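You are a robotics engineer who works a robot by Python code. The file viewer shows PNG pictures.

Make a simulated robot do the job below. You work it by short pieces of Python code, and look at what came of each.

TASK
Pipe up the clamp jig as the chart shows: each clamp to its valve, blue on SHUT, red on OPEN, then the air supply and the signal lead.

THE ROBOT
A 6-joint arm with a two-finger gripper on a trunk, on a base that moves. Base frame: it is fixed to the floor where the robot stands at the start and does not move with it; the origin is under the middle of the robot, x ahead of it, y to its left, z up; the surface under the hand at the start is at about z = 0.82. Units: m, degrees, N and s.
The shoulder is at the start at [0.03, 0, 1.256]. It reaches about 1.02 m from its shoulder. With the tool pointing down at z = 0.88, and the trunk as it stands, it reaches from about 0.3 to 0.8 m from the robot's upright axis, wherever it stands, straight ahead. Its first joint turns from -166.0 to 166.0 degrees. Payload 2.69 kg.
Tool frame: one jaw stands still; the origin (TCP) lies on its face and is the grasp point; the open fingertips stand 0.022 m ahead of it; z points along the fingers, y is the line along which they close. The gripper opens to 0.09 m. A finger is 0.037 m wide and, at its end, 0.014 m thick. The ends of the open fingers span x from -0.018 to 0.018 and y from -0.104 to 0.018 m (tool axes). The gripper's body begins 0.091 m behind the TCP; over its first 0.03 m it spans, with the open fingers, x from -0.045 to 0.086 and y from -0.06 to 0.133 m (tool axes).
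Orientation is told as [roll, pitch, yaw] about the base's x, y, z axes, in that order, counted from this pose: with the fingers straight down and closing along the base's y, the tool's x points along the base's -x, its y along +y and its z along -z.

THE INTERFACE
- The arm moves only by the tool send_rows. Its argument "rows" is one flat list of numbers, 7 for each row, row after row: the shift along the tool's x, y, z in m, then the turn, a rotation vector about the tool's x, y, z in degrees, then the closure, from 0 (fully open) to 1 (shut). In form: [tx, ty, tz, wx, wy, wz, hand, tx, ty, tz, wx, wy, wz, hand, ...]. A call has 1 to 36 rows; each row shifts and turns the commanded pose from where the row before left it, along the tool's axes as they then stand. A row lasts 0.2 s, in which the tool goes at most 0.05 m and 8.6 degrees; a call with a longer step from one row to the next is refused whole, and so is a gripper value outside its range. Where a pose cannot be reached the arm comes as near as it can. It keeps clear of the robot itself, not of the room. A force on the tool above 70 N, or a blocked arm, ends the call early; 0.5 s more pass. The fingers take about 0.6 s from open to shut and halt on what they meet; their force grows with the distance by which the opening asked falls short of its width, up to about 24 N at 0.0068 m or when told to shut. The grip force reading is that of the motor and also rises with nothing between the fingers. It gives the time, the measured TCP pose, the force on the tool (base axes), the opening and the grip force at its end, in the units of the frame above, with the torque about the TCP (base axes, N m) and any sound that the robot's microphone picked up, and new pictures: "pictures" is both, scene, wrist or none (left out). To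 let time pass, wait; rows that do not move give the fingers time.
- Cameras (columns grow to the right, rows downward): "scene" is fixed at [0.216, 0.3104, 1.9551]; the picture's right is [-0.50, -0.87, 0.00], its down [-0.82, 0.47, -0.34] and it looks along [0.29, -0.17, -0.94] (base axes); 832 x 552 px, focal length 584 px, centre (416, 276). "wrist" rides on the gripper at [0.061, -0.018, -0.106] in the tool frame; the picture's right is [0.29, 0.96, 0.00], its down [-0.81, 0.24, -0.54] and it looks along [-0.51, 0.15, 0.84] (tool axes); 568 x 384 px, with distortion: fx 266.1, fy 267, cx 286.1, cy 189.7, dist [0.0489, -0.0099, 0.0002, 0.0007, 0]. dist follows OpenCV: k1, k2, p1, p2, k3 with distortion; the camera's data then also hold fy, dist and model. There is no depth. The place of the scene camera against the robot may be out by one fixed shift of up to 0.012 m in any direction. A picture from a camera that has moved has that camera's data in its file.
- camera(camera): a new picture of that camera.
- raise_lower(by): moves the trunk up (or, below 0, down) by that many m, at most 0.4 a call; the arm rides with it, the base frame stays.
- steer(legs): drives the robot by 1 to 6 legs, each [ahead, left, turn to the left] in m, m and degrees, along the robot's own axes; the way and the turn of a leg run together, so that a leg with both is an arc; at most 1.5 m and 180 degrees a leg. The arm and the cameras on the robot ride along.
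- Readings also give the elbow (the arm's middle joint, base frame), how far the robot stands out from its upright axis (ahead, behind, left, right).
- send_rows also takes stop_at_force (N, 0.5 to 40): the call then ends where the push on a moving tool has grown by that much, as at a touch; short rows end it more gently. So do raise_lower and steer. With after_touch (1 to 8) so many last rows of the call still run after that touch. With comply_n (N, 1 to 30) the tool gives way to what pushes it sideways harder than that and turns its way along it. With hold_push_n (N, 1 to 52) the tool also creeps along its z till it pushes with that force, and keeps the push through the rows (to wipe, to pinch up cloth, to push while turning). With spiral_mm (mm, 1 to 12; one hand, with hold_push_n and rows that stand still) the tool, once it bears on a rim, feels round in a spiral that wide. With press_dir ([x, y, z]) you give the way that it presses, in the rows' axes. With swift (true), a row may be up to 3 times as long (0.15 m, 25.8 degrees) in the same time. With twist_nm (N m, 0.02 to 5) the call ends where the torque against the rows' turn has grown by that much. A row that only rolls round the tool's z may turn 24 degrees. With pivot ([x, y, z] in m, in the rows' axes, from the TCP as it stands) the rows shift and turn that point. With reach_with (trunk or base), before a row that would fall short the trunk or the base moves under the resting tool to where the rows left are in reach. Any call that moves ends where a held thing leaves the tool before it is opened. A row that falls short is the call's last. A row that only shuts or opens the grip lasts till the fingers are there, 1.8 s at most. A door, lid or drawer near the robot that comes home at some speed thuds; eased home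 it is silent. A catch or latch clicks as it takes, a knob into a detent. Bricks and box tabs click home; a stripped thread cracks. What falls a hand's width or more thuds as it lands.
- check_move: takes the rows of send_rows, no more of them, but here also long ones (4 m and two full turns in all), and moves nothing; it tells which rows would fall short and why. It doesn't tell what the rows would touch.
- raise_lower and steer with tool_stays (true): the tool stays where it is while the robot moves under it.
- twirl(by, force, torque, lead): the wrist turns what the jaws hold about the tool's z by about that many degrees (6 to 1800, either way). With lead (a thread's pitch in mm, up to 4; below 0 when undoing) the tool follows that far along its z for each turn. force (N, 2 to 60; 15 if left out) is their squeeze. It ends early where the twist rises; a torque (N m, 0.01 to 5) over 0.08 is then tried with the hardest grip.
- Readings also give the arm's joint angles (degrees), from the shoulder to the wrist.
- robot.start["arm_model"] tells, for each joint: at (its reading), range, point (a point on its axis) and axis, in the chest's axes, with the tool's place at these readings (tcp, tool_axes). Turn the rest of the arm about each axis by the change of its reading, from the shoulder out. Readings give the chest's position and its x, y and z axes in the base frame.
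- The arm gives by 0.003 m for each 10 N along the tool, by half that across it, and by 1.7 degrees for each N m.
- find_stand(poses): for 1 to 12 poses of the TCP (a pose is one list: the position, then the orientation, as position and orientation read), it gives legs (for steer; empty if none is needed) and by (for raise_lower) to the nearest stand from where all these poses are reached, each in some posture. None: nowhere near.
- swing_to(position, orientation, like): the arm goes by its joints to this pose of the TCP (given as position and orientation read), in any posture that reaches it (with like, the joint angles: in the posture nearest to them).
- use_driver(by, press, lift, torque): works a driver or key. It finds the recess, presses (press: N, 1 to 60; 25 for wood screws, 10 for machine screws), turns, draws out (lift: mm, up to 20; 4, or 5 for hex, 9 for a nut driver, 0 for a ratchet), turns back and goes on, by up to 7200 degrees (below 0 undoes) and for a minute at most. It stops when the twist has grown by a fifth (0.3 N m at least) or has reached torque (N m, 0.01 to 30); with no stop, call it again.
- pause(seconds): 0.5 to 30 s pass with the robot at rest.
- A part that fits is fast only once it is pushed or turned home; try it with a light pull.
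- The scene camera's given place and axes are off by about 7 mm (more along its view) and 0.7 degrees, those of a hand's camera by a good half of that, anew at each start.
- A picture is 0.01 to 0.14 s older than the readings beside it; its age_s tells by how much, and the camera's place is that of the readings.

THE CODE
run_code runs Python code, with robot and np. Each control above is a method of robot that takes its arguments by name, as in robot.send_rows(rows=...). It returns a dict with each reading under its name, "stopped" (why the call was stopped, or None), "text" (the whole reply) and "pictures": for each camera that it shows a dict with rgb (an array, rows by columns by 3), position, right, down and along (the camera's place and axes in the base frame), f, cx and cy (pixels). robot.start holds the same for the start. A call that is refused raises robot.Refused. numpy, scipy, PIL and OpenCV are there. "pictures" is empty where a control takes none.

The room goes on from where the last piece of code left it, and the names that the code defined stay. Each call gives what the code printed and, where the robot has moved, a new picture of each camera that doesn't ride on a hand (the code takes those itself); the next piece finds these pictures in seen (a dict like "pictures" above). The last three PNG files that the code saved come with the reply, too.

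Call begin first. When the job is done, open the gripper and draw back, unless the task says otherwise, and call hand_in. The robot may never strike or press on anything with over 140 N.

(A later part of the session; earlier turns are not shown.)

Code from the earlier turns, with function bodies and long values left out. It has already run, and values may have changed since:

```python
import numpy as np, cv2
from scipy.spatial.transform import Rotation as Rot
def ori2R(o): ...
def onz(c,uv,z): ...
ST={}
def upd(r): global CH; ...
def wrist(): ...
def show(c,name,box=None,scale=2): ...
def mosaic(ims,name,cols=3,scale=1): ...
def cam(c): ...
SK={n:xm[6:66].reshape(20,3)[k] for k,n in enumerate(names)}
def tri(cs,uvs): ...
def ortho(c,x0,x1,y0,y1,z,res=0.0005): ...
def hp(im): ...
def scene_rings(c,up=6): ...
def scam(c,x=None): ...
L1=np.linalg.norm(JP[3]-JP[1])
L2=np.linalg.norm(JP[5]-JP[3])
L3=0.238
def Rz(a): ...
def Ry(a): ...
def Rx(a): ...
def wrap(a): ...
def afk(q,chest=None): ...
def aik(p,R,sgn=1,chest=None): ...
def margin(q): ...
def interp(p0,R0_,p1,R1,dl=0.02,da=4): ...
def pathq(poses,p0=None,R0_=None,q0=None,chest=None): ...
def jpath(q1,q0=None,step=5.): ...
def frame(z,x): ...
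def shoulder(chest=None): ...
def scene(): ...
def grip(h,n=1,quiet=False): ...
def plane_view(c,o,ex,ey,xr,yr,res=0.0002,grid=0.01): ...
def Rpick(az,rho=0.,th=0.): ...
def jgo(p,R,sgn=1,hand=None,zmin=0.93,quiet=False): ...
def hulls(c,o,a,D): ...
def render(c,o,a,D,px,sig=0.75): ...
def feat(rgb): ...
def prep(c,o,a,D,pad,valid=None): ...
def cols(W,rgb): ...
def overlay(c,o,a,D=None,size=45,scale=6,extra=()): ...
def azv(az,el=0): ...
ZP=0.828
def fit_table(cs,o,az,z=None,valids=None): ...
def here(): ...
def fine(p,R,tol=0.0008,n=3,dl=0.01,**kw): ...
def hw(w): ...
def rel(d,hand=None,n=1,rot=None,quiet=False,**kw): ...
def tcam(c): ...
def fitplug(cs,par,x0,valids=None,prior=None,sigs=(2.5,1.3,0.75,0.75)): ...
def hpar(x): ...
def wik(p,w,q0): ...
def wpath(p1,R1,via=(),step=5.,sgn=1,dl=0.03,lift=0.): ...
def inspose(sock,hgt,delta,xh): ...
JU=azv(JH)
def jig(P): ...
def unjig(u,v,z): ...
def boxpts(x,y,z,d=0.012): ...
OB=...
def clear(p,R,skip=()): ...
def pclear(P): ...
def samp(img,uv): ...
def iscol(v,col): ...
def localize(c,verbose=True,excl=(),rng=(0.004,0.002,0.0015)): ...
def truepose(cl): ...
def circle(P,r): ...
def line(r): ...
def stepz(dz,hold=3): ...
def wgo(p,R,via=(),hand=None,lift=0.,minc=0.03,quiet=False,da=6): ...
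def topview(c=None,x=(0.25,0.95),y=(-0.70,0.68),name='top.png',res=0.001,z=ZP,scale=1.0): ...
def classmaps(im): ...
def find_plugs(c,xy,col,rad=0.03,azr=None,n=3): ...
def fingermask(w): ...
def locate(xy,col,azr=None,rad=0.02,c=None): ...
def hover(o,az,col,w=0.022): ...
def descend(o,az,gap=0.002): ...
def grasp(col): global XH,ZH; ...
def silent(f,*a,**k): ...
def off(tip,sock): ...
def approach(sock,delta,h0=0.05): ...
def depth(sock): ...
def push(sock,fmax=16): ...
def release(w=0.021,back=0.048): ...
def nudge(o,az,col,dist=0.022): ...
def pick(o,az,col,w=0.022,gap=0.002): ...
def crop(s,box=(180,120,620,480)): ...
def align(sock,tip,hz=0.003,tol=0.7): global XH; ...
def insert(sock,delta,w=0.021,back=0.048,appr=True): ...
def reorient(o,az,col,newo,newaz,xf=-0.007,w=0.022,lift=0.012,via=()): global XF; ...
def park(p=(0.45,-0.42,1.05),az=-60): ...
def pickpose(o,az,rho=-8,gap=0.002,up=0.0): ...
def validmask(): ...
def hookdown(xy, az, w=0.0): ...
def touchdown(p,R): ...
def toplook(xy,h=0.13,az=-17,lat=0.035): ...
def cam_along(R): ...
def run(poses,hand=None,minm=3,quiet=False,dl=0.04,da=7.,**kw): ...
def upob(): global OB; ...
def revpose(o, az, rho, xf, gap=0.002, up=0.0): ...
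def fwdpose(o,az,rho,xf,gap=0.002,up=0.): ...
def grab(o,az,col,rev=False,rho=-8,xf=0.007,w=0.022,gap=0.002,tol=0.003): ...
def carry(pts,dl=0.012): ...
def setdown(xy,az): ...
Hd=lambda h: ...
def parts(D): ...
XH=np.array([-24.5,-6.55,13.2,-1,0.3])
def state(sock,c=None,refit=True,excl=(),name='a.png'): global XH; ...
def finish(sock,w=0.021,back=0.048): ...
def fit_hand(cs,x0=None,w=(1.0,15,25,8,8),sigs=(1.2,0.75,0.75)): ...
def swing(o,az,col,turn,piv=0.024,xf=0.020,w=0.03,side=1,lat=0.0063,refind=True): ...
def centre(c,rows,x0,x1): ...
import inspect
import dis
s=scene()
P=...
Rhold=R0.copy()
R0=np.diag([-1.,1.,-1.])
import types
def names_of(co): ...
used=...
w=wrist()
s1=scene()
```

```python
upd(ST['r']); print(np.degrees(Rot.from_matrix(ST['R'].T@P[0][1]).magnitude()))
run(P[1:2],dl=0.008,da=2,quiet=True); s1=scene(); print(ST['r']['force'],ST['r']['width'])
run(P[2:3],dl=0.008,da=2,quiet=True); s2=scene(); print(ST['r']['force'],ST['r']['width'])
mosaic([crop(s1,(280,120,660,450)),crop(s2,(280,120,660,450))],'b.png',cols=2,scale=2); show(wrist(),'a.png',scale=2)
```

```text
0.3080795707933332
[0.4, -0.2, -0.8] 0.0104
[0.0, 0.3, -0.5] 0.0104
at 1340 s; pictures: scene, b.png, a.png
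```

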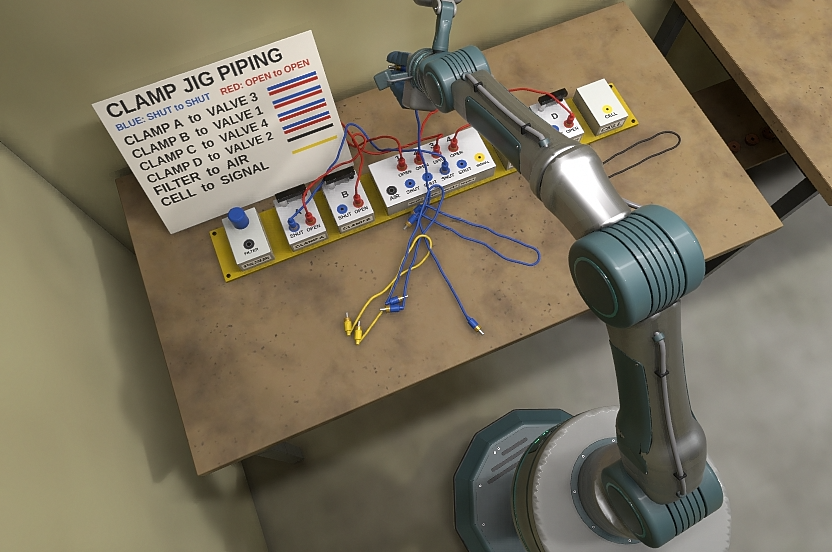

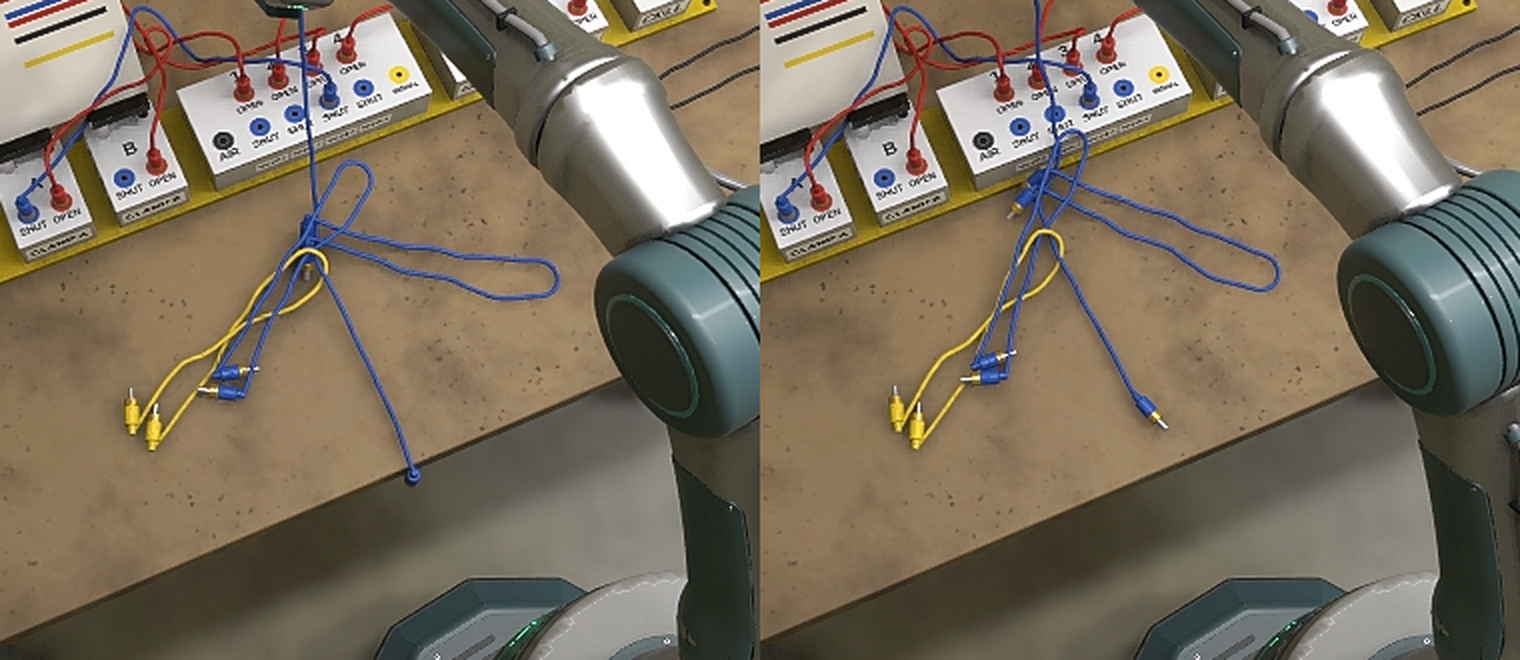

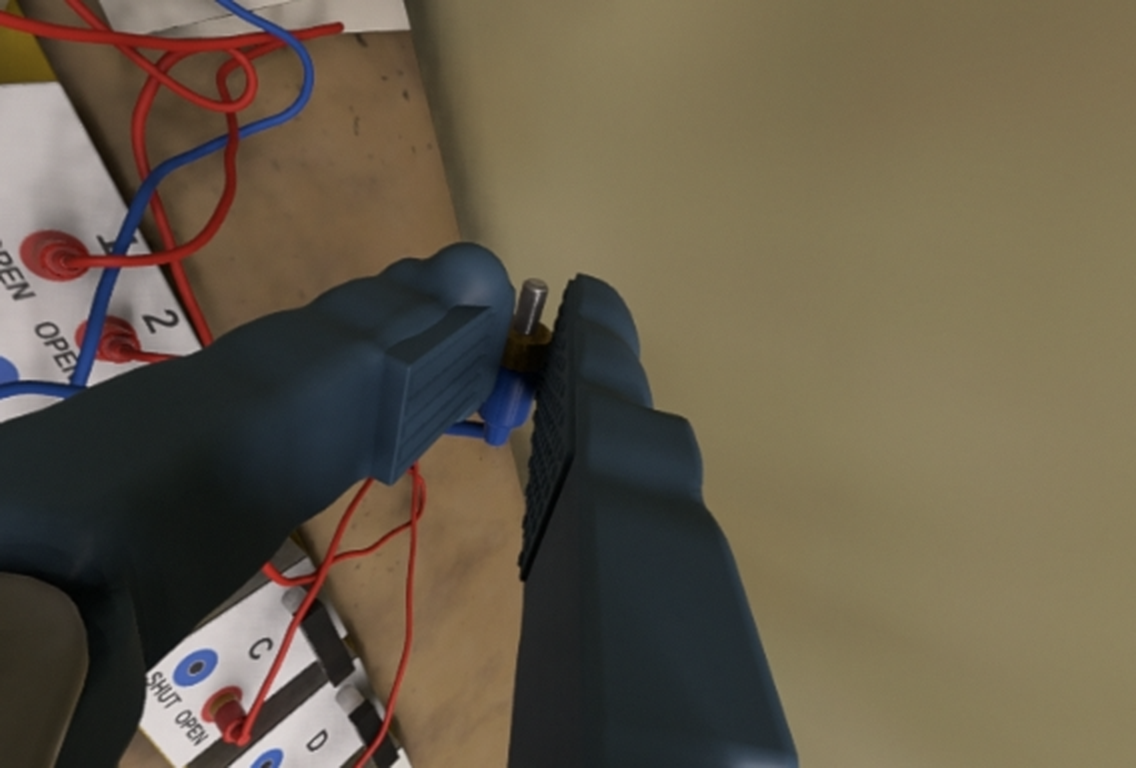

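```python
P=[(np.array([0.76,0.02,1.20]),Ry(-52)@Rhold),(np.array([0.70,0.07,1.27]),Ry(-58)@Rhold),(np.array([0.66,0.10,1.33]),Ry(-62)@Rhold),(np.array([0.65,0.12,1.39]),Ry(-66)@Rhold),(np.array([0.64,0.13,1.45]),Ry(-70)@Rhold)]
for p,R in P: print(aik(p,R).round(0),clear(p,R))
print(pathq(P)[1])
ims=[]
for k in range(3):
    run(P[k:k+1],dl=0.008,da=2,quiet=True); ims.append(crop(scene(),(280,120,660,450))); print(ST['r']['force'],ST['r']['width'])
mosaic(ims[1:],'b.png',cols=2,scale=2); show(wrist(),'a.png',scale=2)
```

```text
[ -3.  19.   0.  90. -11.  18. 132.] (np.float64(0.0747), ('fing', 3))
[ -9.   8.   0.  97. -31.  18. 154.] (np.float64(0.1433), ('fing', 3))
[-15.   2.   0.  98. -39.  22. 164.] (np.float64(0.208), ('fing', 3))
[-18.   0.   0.  93. -42.  27. 165.] (np.float64(0.2492), ('fing', 3))
[-20.  -1.   0.  87. -42.  30. 164.] (np.float64(0.2921), ('fing', 3))
6.641122552568419
[-1.4, 0.0, -0.5] 0.0104
[0.3, 0.2, -0.9] 0.0104
[0.8, -0.2, -0.8] 0.0104
at 1351 s; pictures: scene, b.png, a.png
```

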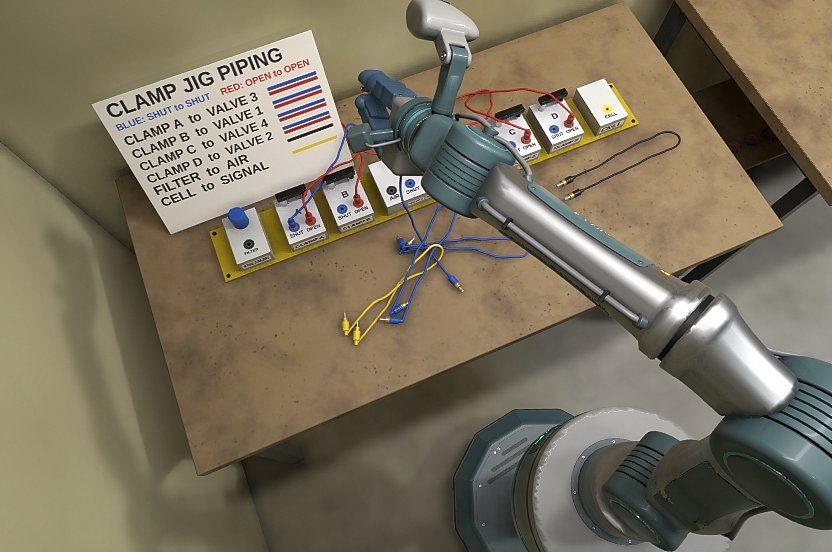

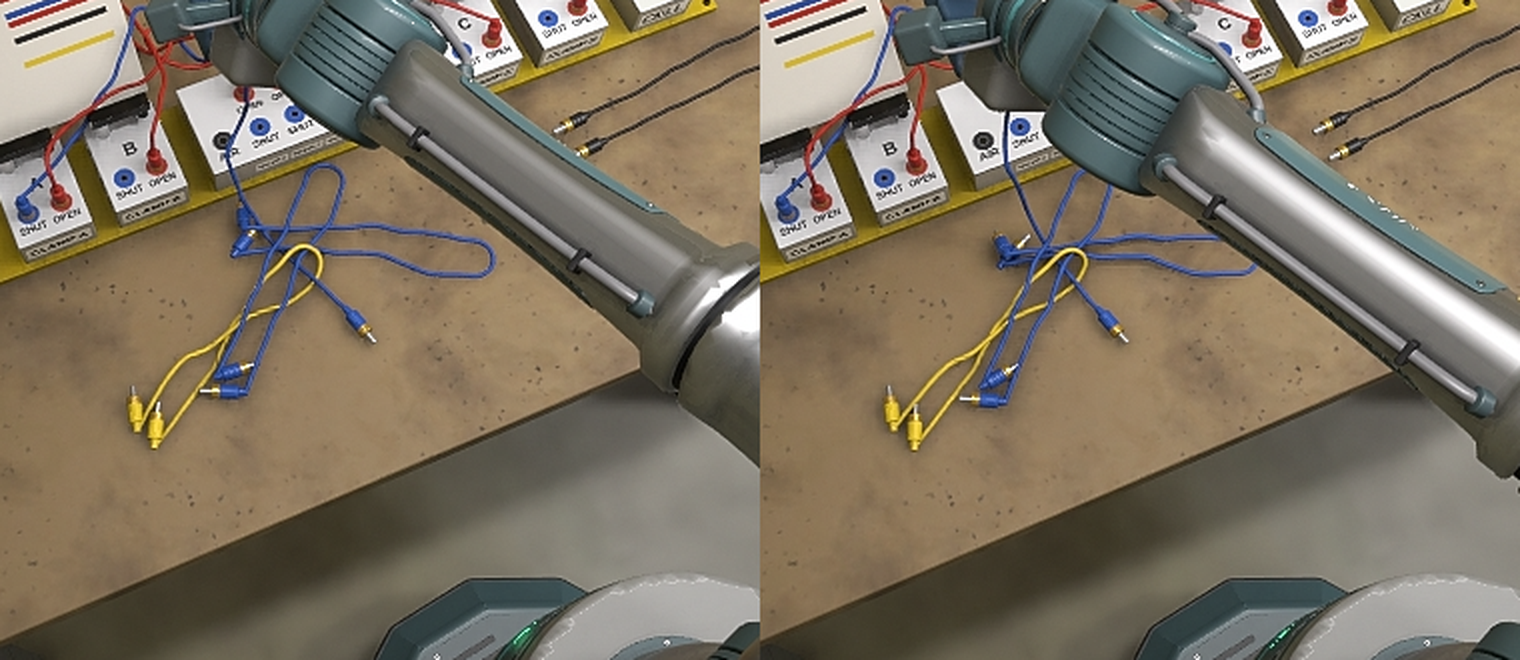

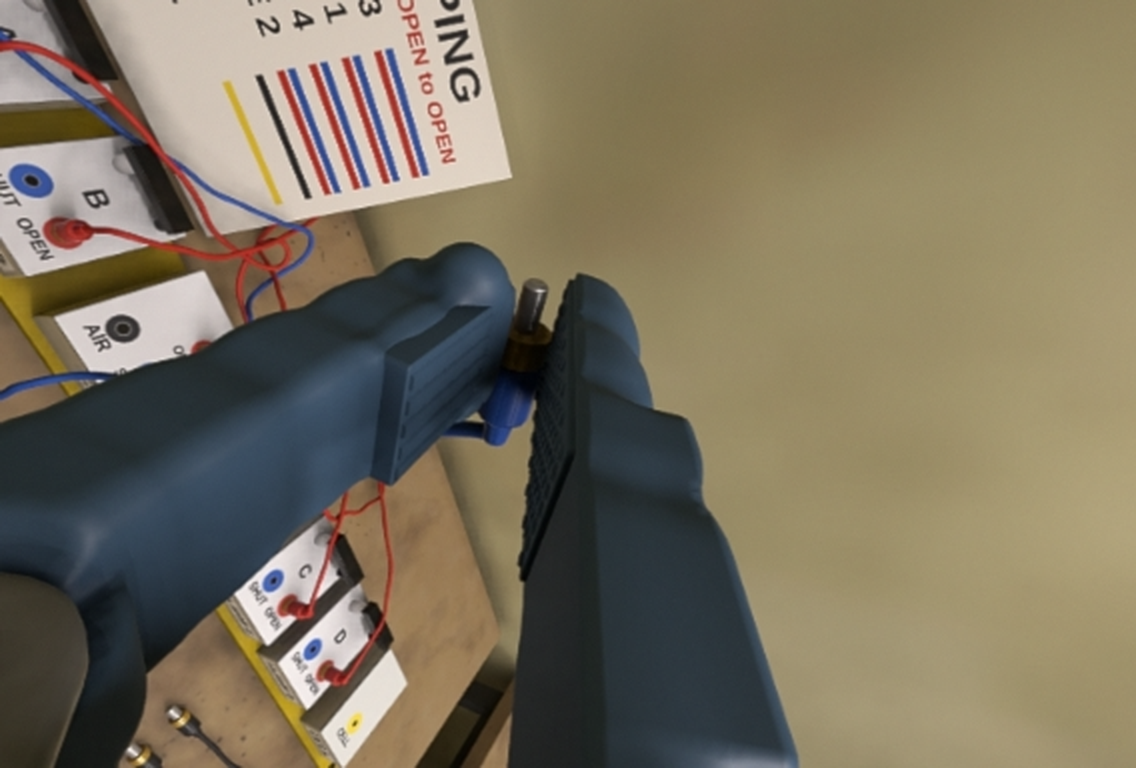

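```python
ims=[]
for k in (3,4):
    run(P[k:k+1],dl=0.006,da=2,quiet=True); ims.append(crop(scene(),(280,120,660,450))); print(ST['r']['force'],ST['r']['width'])
mosaic(ims,'b.png',cols=2,scale=2); show(wrist(),'a.png',scale=2)
```

```text
[-0.4, 0.1, -0.6] 0.0104
[0.3, 0.1, -1.3] 0.0104
at 1359 s; pictures: scene, b.png, a.png
```

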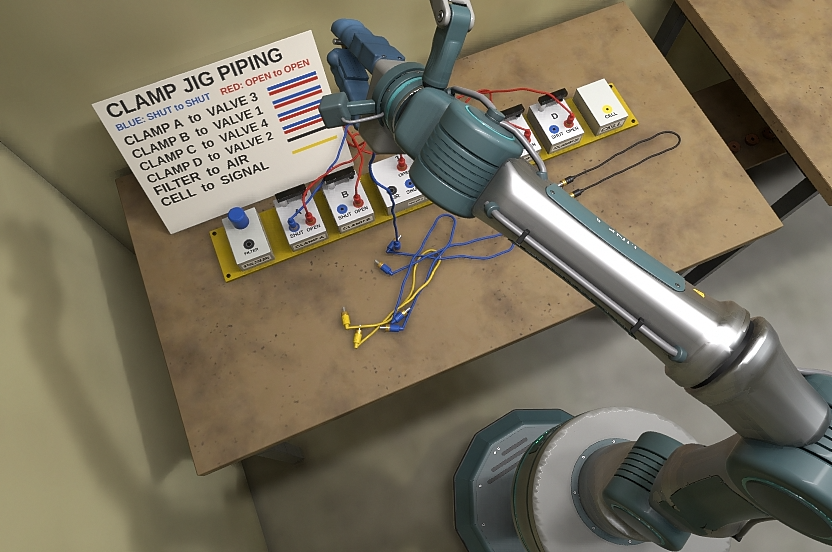

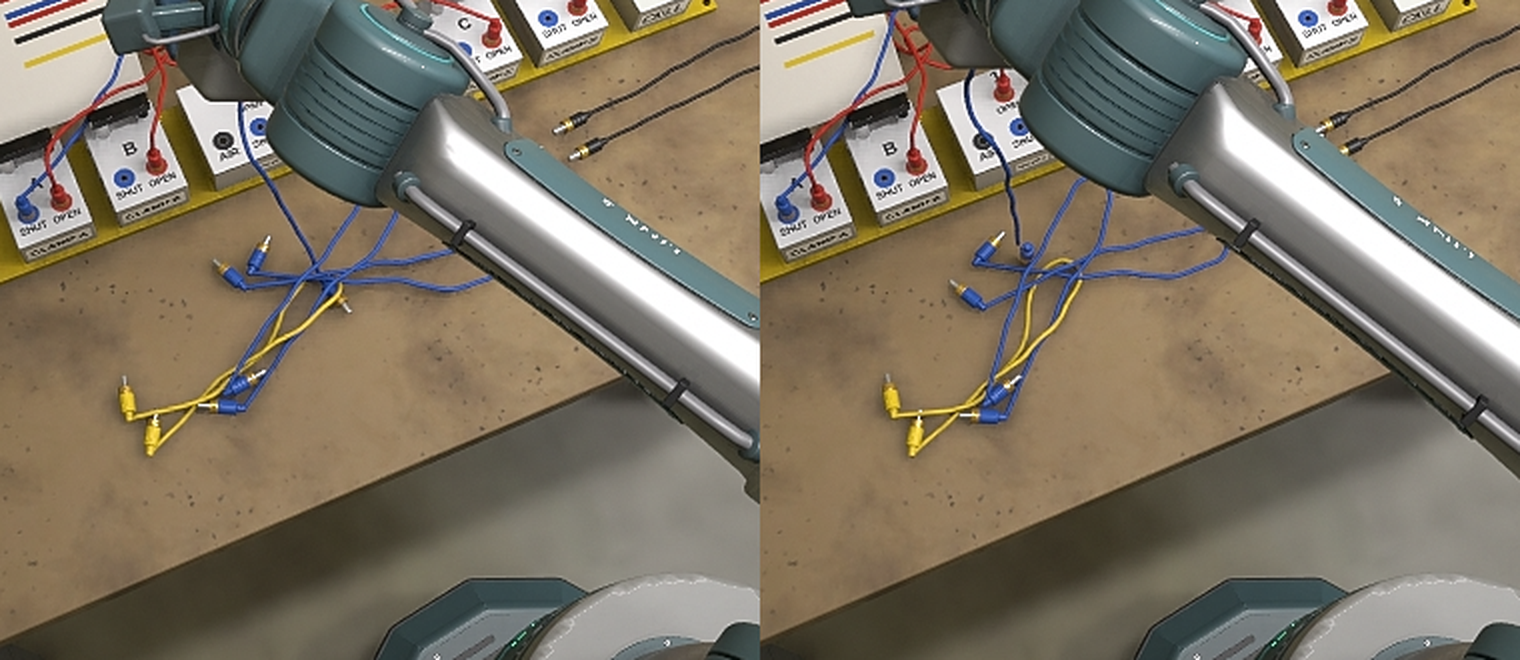

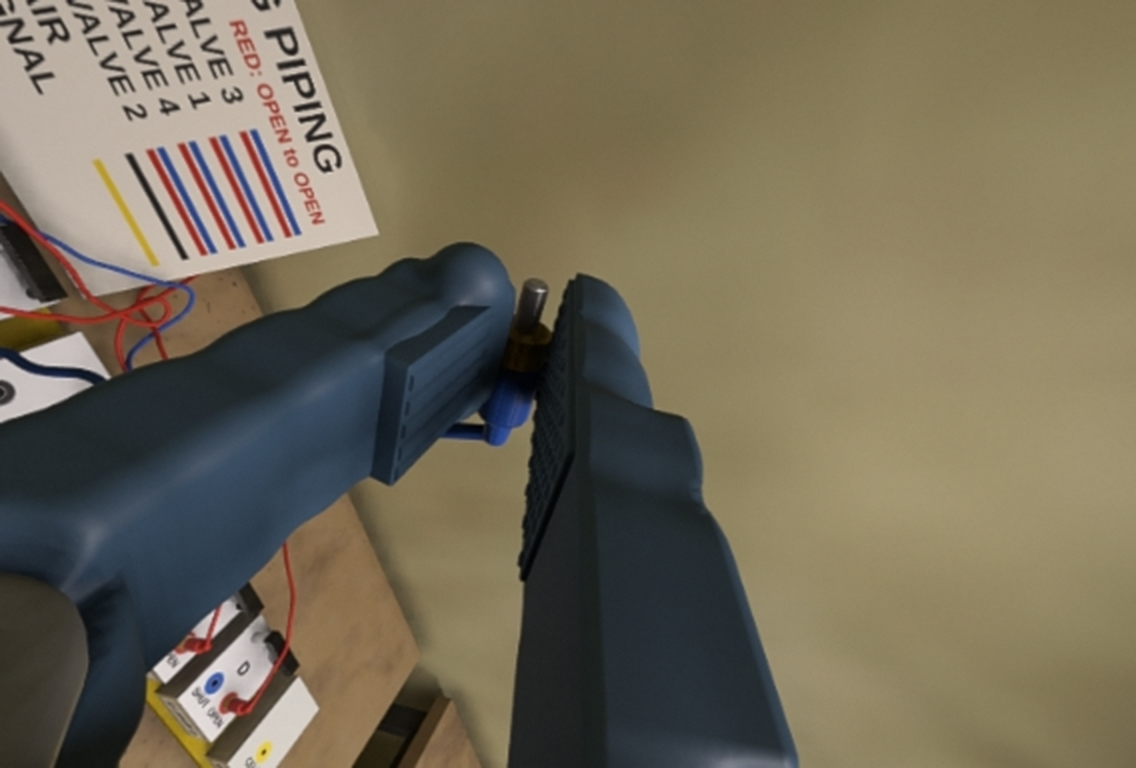

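```python
Rt=Ry(-70)@Rhold
P=[(np.array([0.62,0.11,1.52]),Rz(3)@Ry(-72)@Rhold)]
for a_,r_ in [(0,0.60),(-15,0.58),(-30,0.58),(-42,0.62),(-51,0.67)]:
    P.append((np.array([r_*np.cos(np.radians(a_)),r_*np.sin(np.radians(a_)),1.52 if a_>-40 else 1.50]),Rz(a_)@Ry(-72)@Rhold))
for p,R in P: print(p.round(3),aik(p,R).round(0))
print(pathq(P)[1])
run(P,dl=0.012,da=2,quiet=True); robot.pause(seconds=2); s=scene(); show(s,'b.png',scale=2)
print(ST['r']['force'],ST['r']['width'])
```

```text
[0.62 0.11 1.52] [-16.  -2.   0.  79. -25.  33. 145.]
[0.6  0.   1.52] [ -1.  -7.   0.  84.  -4.  30. 123.]
[ 0.56 -0.15  1.52] [ 16. -10.   0.  86.  -1.  30. 121.]
[ 0.502 -0.29   1.52 ] [ 32. -10.   0.  86.   2.  30. 118.]
[ 0.461 -0.415  1.5  ] [ 44.  -4.   0.  84.   3.  27. 117.]
[ 0.422 -0.521  1.5  ] [ 54.   3.   0.  76.   4.  27. 116.]
13.703208327712758
[0.2, -1.0, -0.3] 0.0104
at 1378 s; pictures: scene, b.png
```

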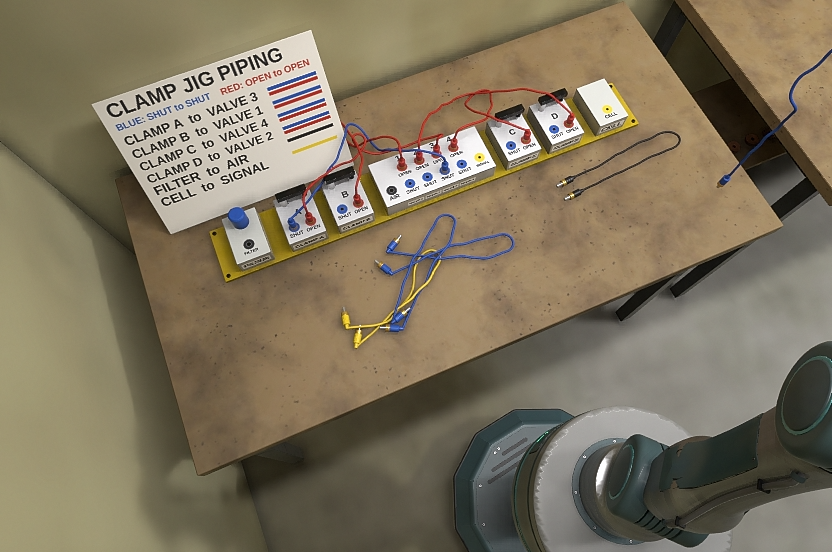

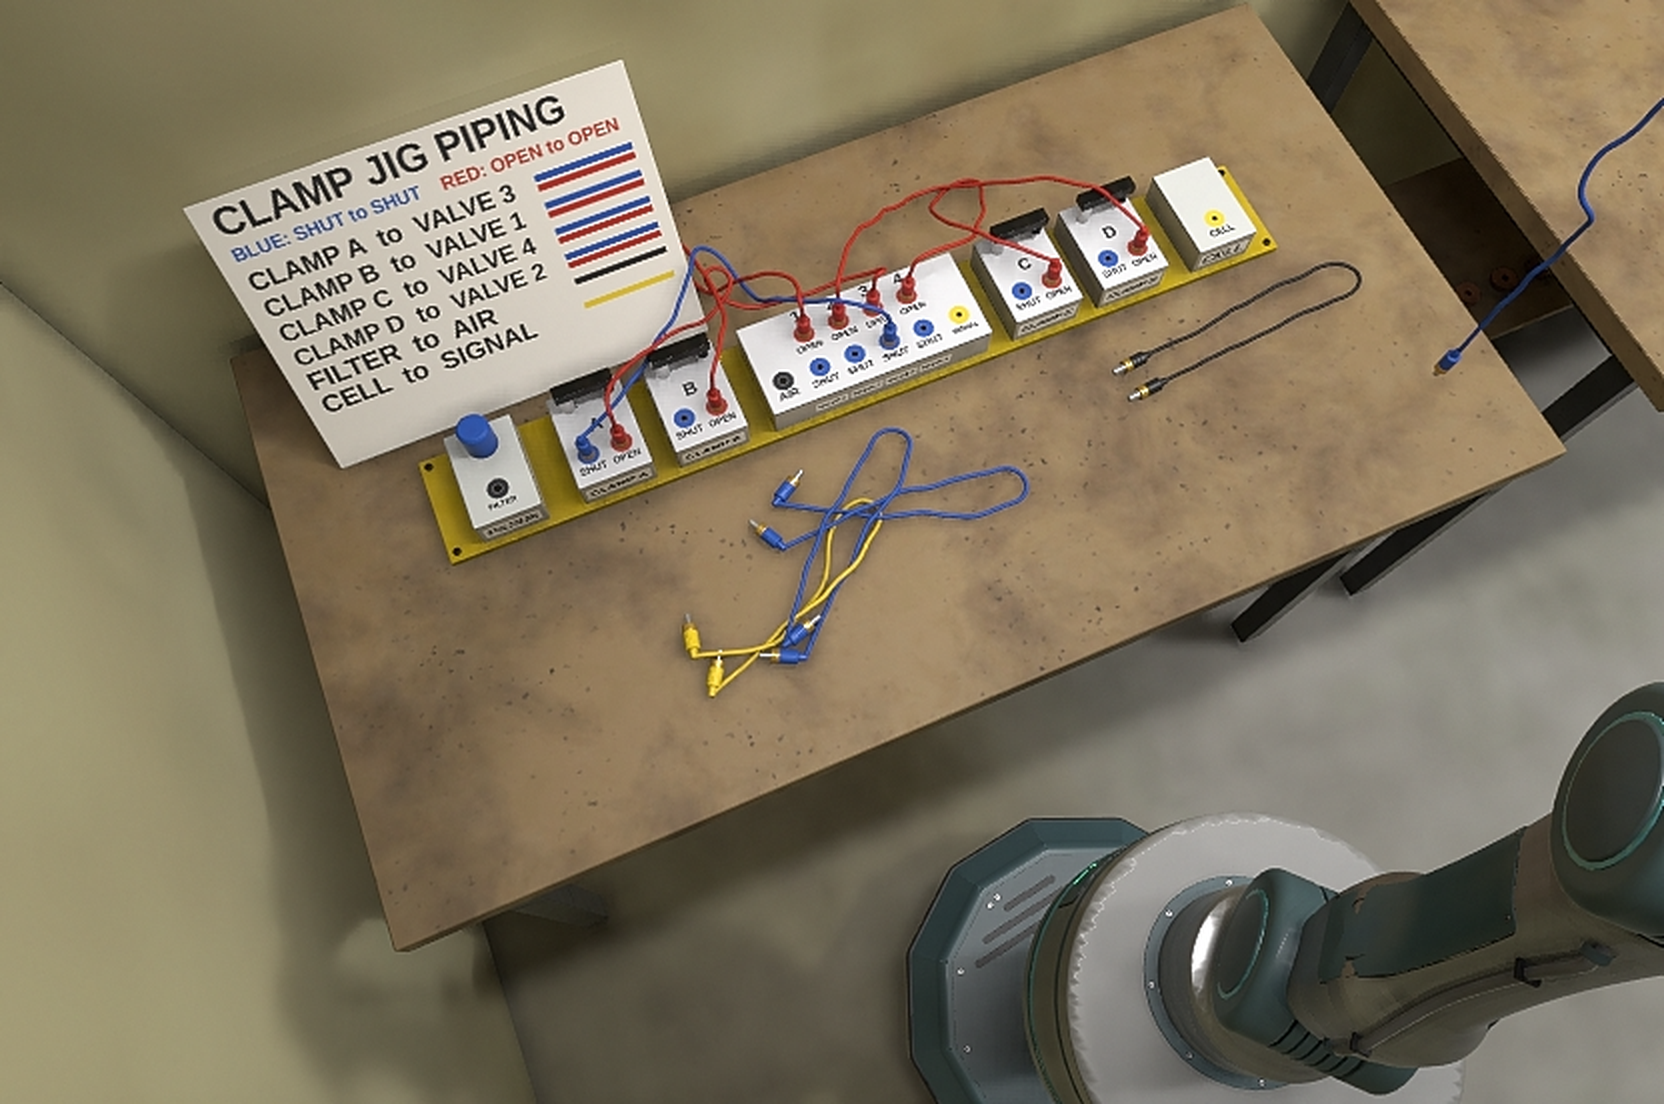

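```python
print(onz(s,np.array([720.,187.]),0.88))
pe,Re=revpose(np.array([0.46,0.02,ZP]),85,-2,0.001,0,0.04)
via=[(0.43,-0.515,1.455),(0.44,-0.43,1.39),(0.45,-0.31,1.29),(0.45,-0.18,1.15),(0.455,-0.06,1.0)]
P,Q=wpath(pe,Re,via=via,dl=0.015); print(pclear(P),len(P),Q[::10].round(0),pathq(P)[1])
run(P[:len(P)//2],quiet=True); s1=scene()
run(P[len(P)//2:],quiet=True); s=scene()
mosaic([crop(s1,(330,100,830,400)),crop(s,(330,100,830,400))],'b.png',cols=1,scale=2)
```

```text
[ 0.3984 -0.5439  0.88  ]
(np.float64(0.04), ('fing', 'table')) 56 [[ 53.   3.   0.  78.   4.  27. 115.]
 [ 46.  -5.   0.  96.   3.  28. 112.]
 [ 36. -12.   0. 112.   2.  28. 109.]
 [ 26. -13.   0. 124.   2.  29. 106.]
 [ 14.  -5.   0. 130.   1.  30. 103.]
 [  2.  12.   0. 128.  -0.  31. 100.]] 16.66076371876963
at 1391 s; pictures: scene, b.png
```

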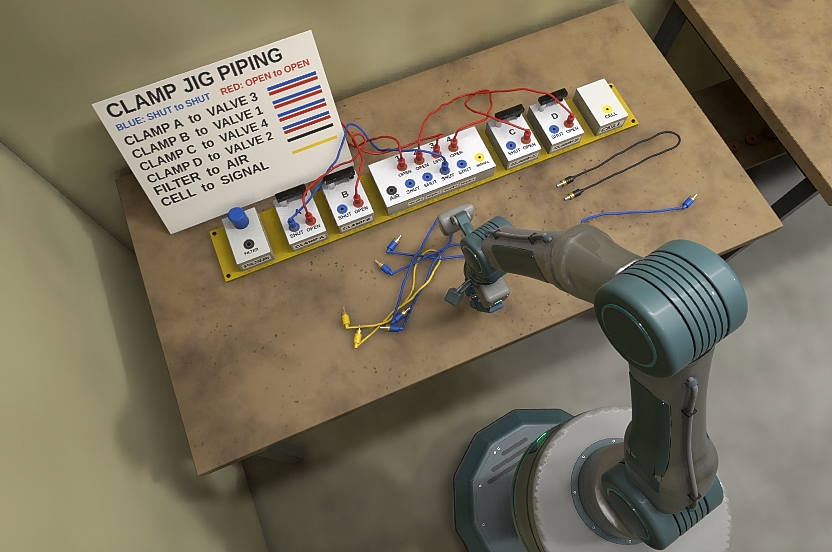

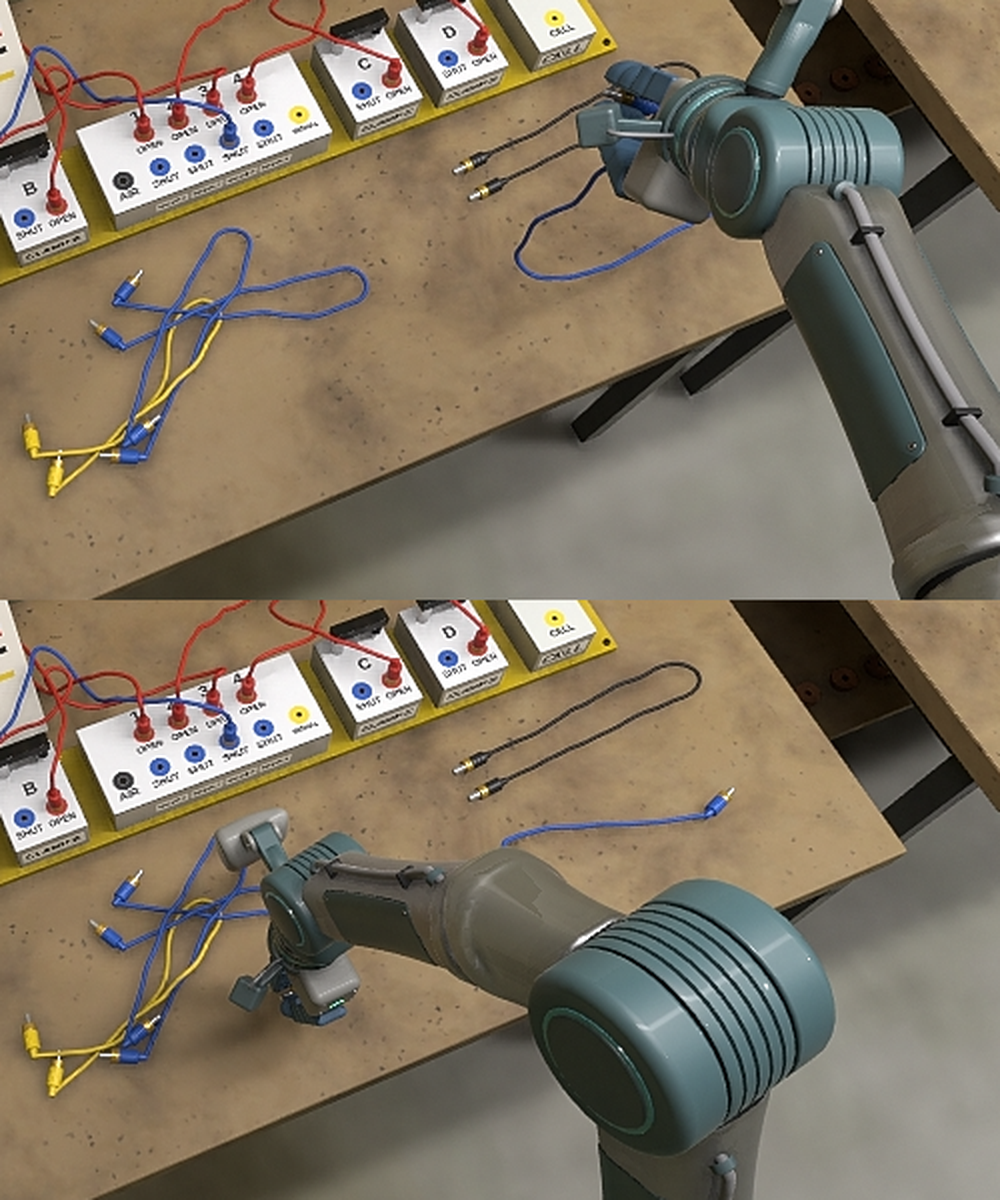

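```python
carry([(0.45,0.07,90,0.015)],dl=0.01); c1=wrist()
setdown((0.45,0.07),90)
c2=wrist(); mosaic([c1['rgb'],c2['rgb']],'a.png',cols=2,scale=1.3)
s=park(); topview(s,x=(0.28,0.75),y=(-0.65,0.5),res=0.0008,name='b.png')
```

```text
set down at z 0.8425
at 1405 s; pictures: scene, a.png, b.png
```

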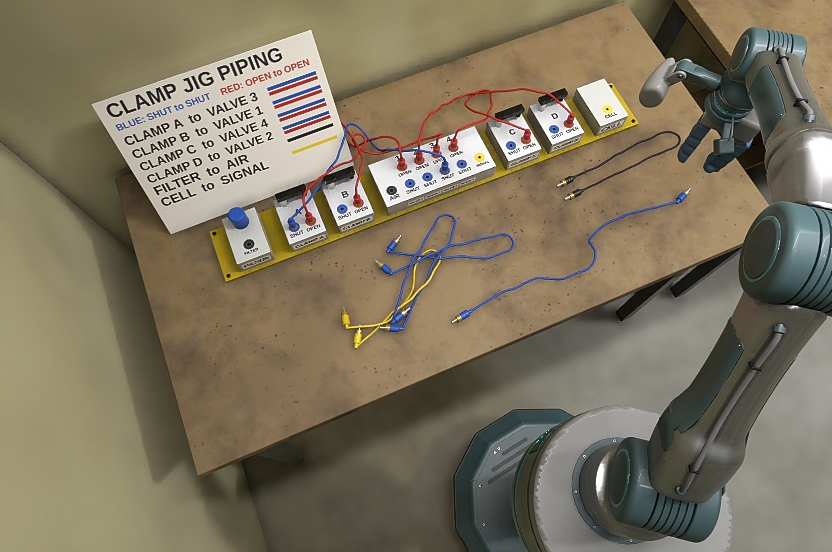

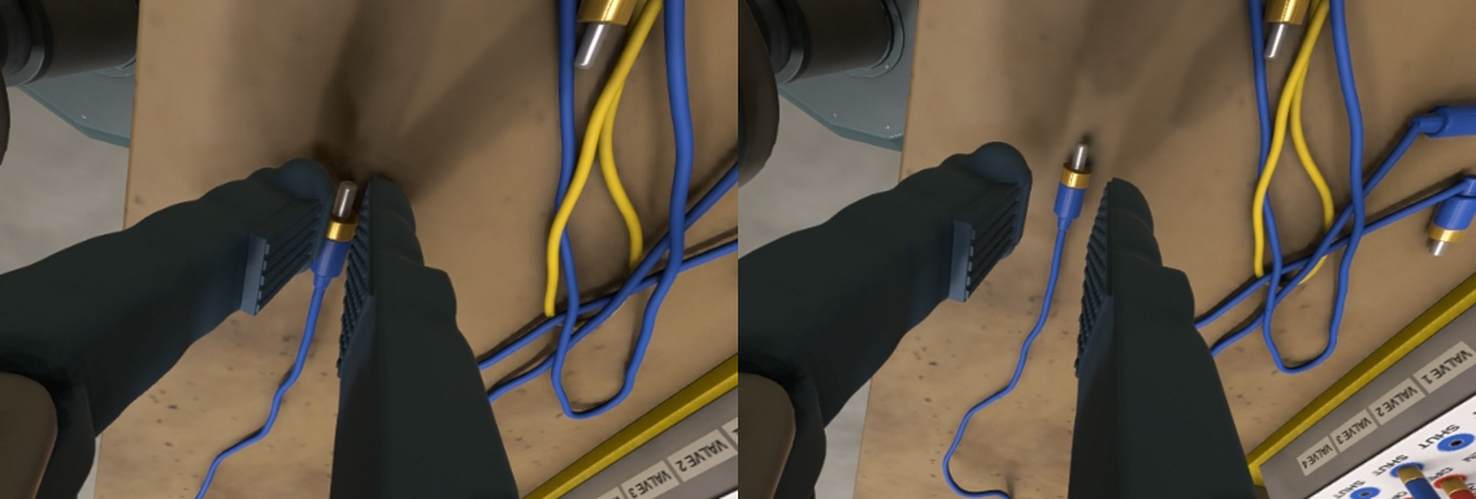

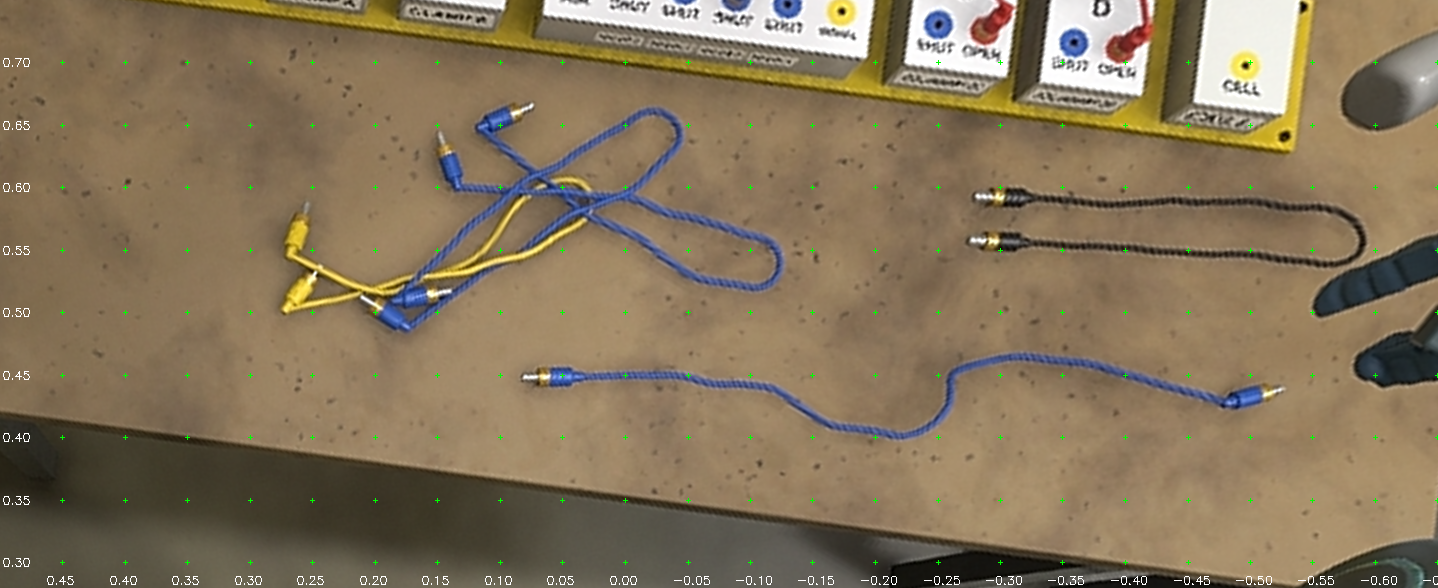

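```python
upob(); XH0=np.array([-24.5,-6.55,13.0,-1.0,0.3])
def opts(sock,ds):
    for d in ds:
        p,R=inspose(SK[sock],-0.012,d,XH0); q=aik(p,R); p2,R2=inspose(SK[sock],0.05,d,XH0); q2=aik(p2,R2)
        print(sock,d,q.round(0),round(margin(q),1),round(margin(q2),1),clear(p,R))
opts('S1',(-20,-16,-12,-8,0,12,17,20)); opts('BS',(-20,-15,-10,-5,0))
pick(np.array([0.449,0.069]),90,'b')
```

```text
S1 -20 [ -14.   58.    0.  107. -137.   78.  -11.] 26.8 27.6 (np.float64(-0.0067), ('fing', 0))
S1 -16 [ -12.   57.    0.  109. -143.   79.   -9.] 20.9 21.7 (np.float64(-0.0067), ('fing', 0))
S1 -12 [ -11.   57.    0.  111. -149.   79.   -8.] 15.0 15.6 (np.float64(-0.0067), ('fing', 0))
S1 -8 [  -9.   56.    0.  112. -155.   79.   -6.] 8.9 9.4 (np.float64(-0.0067), ('fing', 0))
S1 0 [  -5.   56.    0.  114. -167.   80.   -3.] -3.5 -3.2 (np.float64(-0.0067), ('fing', 0))
S1 12 [  2.  56.   0. 114. 174.  80.  -0.] -9.7 -9.6 (np.float64(-0.0067), ('fing', 0))
S1 17 [  5.  56.   0. 114. 166.  79.   1.] -1.9 -1.7 (np.float64(-0.0067), ('fing', 0))
S1 20 [  6.  56.   0. 113. 161.  79.   2.] 2.7 3.1 (np.float64(-0.0067), ('fing', 0))
BS -20 [ -28.   62.    0.   92. -121.   76.  -23.] 39.1 41.2 (np.float64(-0.0068), ('fing', 0))
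BS -15 [ -27.   61.    0.   96. -128.   75.  -19.] 36.0 37.1 (np.float64(-0.0068), ('fing', 0))
BS -10 [ -25.   60.    0.   99. -135.   75.  -16.] 29.0 30.0 (np.float64(-0.0068), ('fing', 0))
BS -5 [ -23.   59.    0.  102. -142.   74.  -13.] 21.8 22.7 (np.float64(-0.0068), ('fing', 0))
BS 0 [ -21.   58.    0.  104. -150.   74.  -10.] 14.3 15.1 (np.float64(-0.0068), ('fing', 0))
plug [0.448  0.0701 0.828 ] 90.0 score 1.36 cost 0.12
err before descent [ -0.    0.4 -16. ]
t 1420.2 p [0.4406, 0.0433, 0.8413] F [0.5, -0.6, 0.6] T [-0.02, -0.01, 0.0] w 0.0214 ["stopped in row 13: the force on the tool changed by as much as was asked; the commanded pose now lies on the row's line, as far along as the tool got"]
touch height mm -1.0
t 1421.5 p [0.4408, 0.0433, 0.8434] F [0.6, -0.4, -0.8] T [0.01, -0.01, -0.01] w 0.0111 ['mean force: [0.06, 0.25, -0.25]']
hand [-24.13  -7.19  12.85  -1.37   0.25] 0.24 w 0.0111
at 1423 s; pictures: scene, a.png
```

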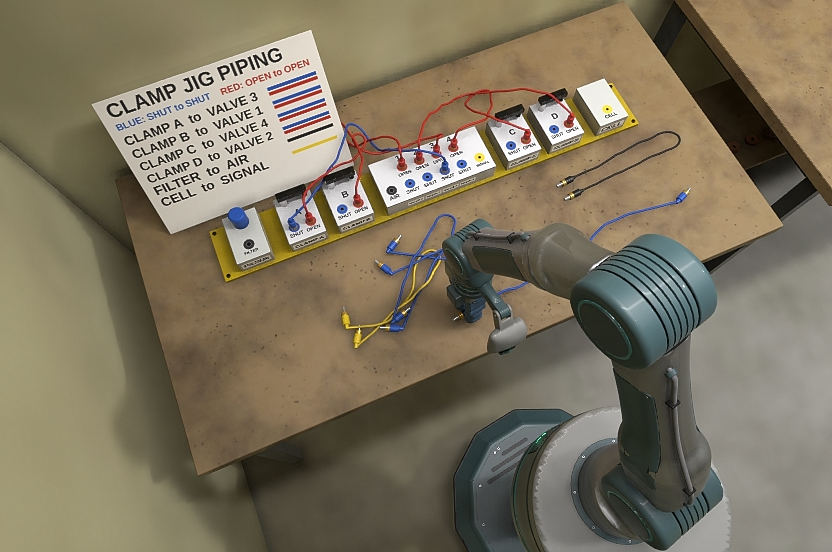

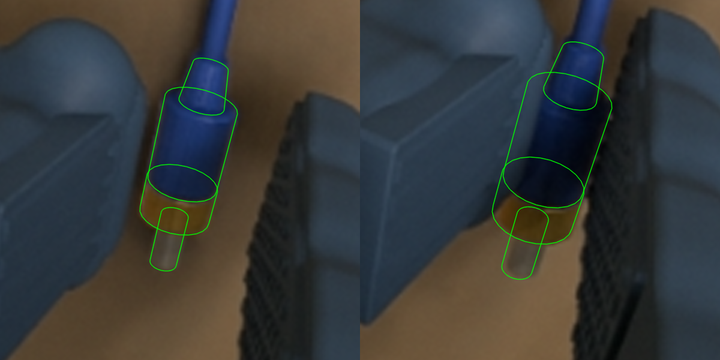

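```python
XH[1]=-6.7
run([(ST['p']+[0,-0.02,0.08],ST['R'])],quiet=True,dl=0.02)
p,R=inspose(SK['S1'],0.09,-12,XH); p=p-0.02*JU
P,Q=wpath(p,R,via=[(0.52,-0.03,1.04),(0.64,-0.02,1.05)]); print(pclear(P))
for k in range(0,len(P),4): print(P[k][0].round(2),'cable dir',P[k][1][:,0].round(2),'z',P[k][1][:,2].round(2))
run(P,quiet=True,da=6,minm=1.5)
s=scene(); show(crop(s,(300,60,760,400)),'b.png',scale=2.5); show(wrist(),'a.png',scale=2)
```

```text
(np.float64(0.0752), ('fing', 13))
[0.45 0.02 0.96] cable dir [ 0.04 -1.    0.06] z [-0.12 -0.07 -0.99]
[0.48 0.   0.99] cable dir [ 0.18 -0.93  0.33] z [-0.01 -0.34 -0.94]
[ 0.5  -0.02  1.02] cable dir [ 0.24 -0.77  0.58] z [ 0.14 -0.57 -0.81]
[ 0.54 -0.03  1.04] cable dir [ 0.26 -0.56  0.78] z [ 0.31 -0.72 -0.62]
[ 0.59 -0.02  1.05] cable dir [ 0.24 -0.34  0.91] z [ 0.49 -0.77 -0.41]
[ 0.63 -0.02  1.05] cable dir [ 0.16 -0.15  0.98] z [ 0.66 -0.72 -0.22]
[ 0.67 -0.01  1.02] cable dir [ 0.1  -0.02  1.  ] z [ 0.81 -0.58 -0.09]
[0.7  0.   0.99] cable dir [0.03 0.02 1.  ] z [ 0.92 -0.39 -0.02]
at 1432 s; pictures: scene, b.png, a.png
```

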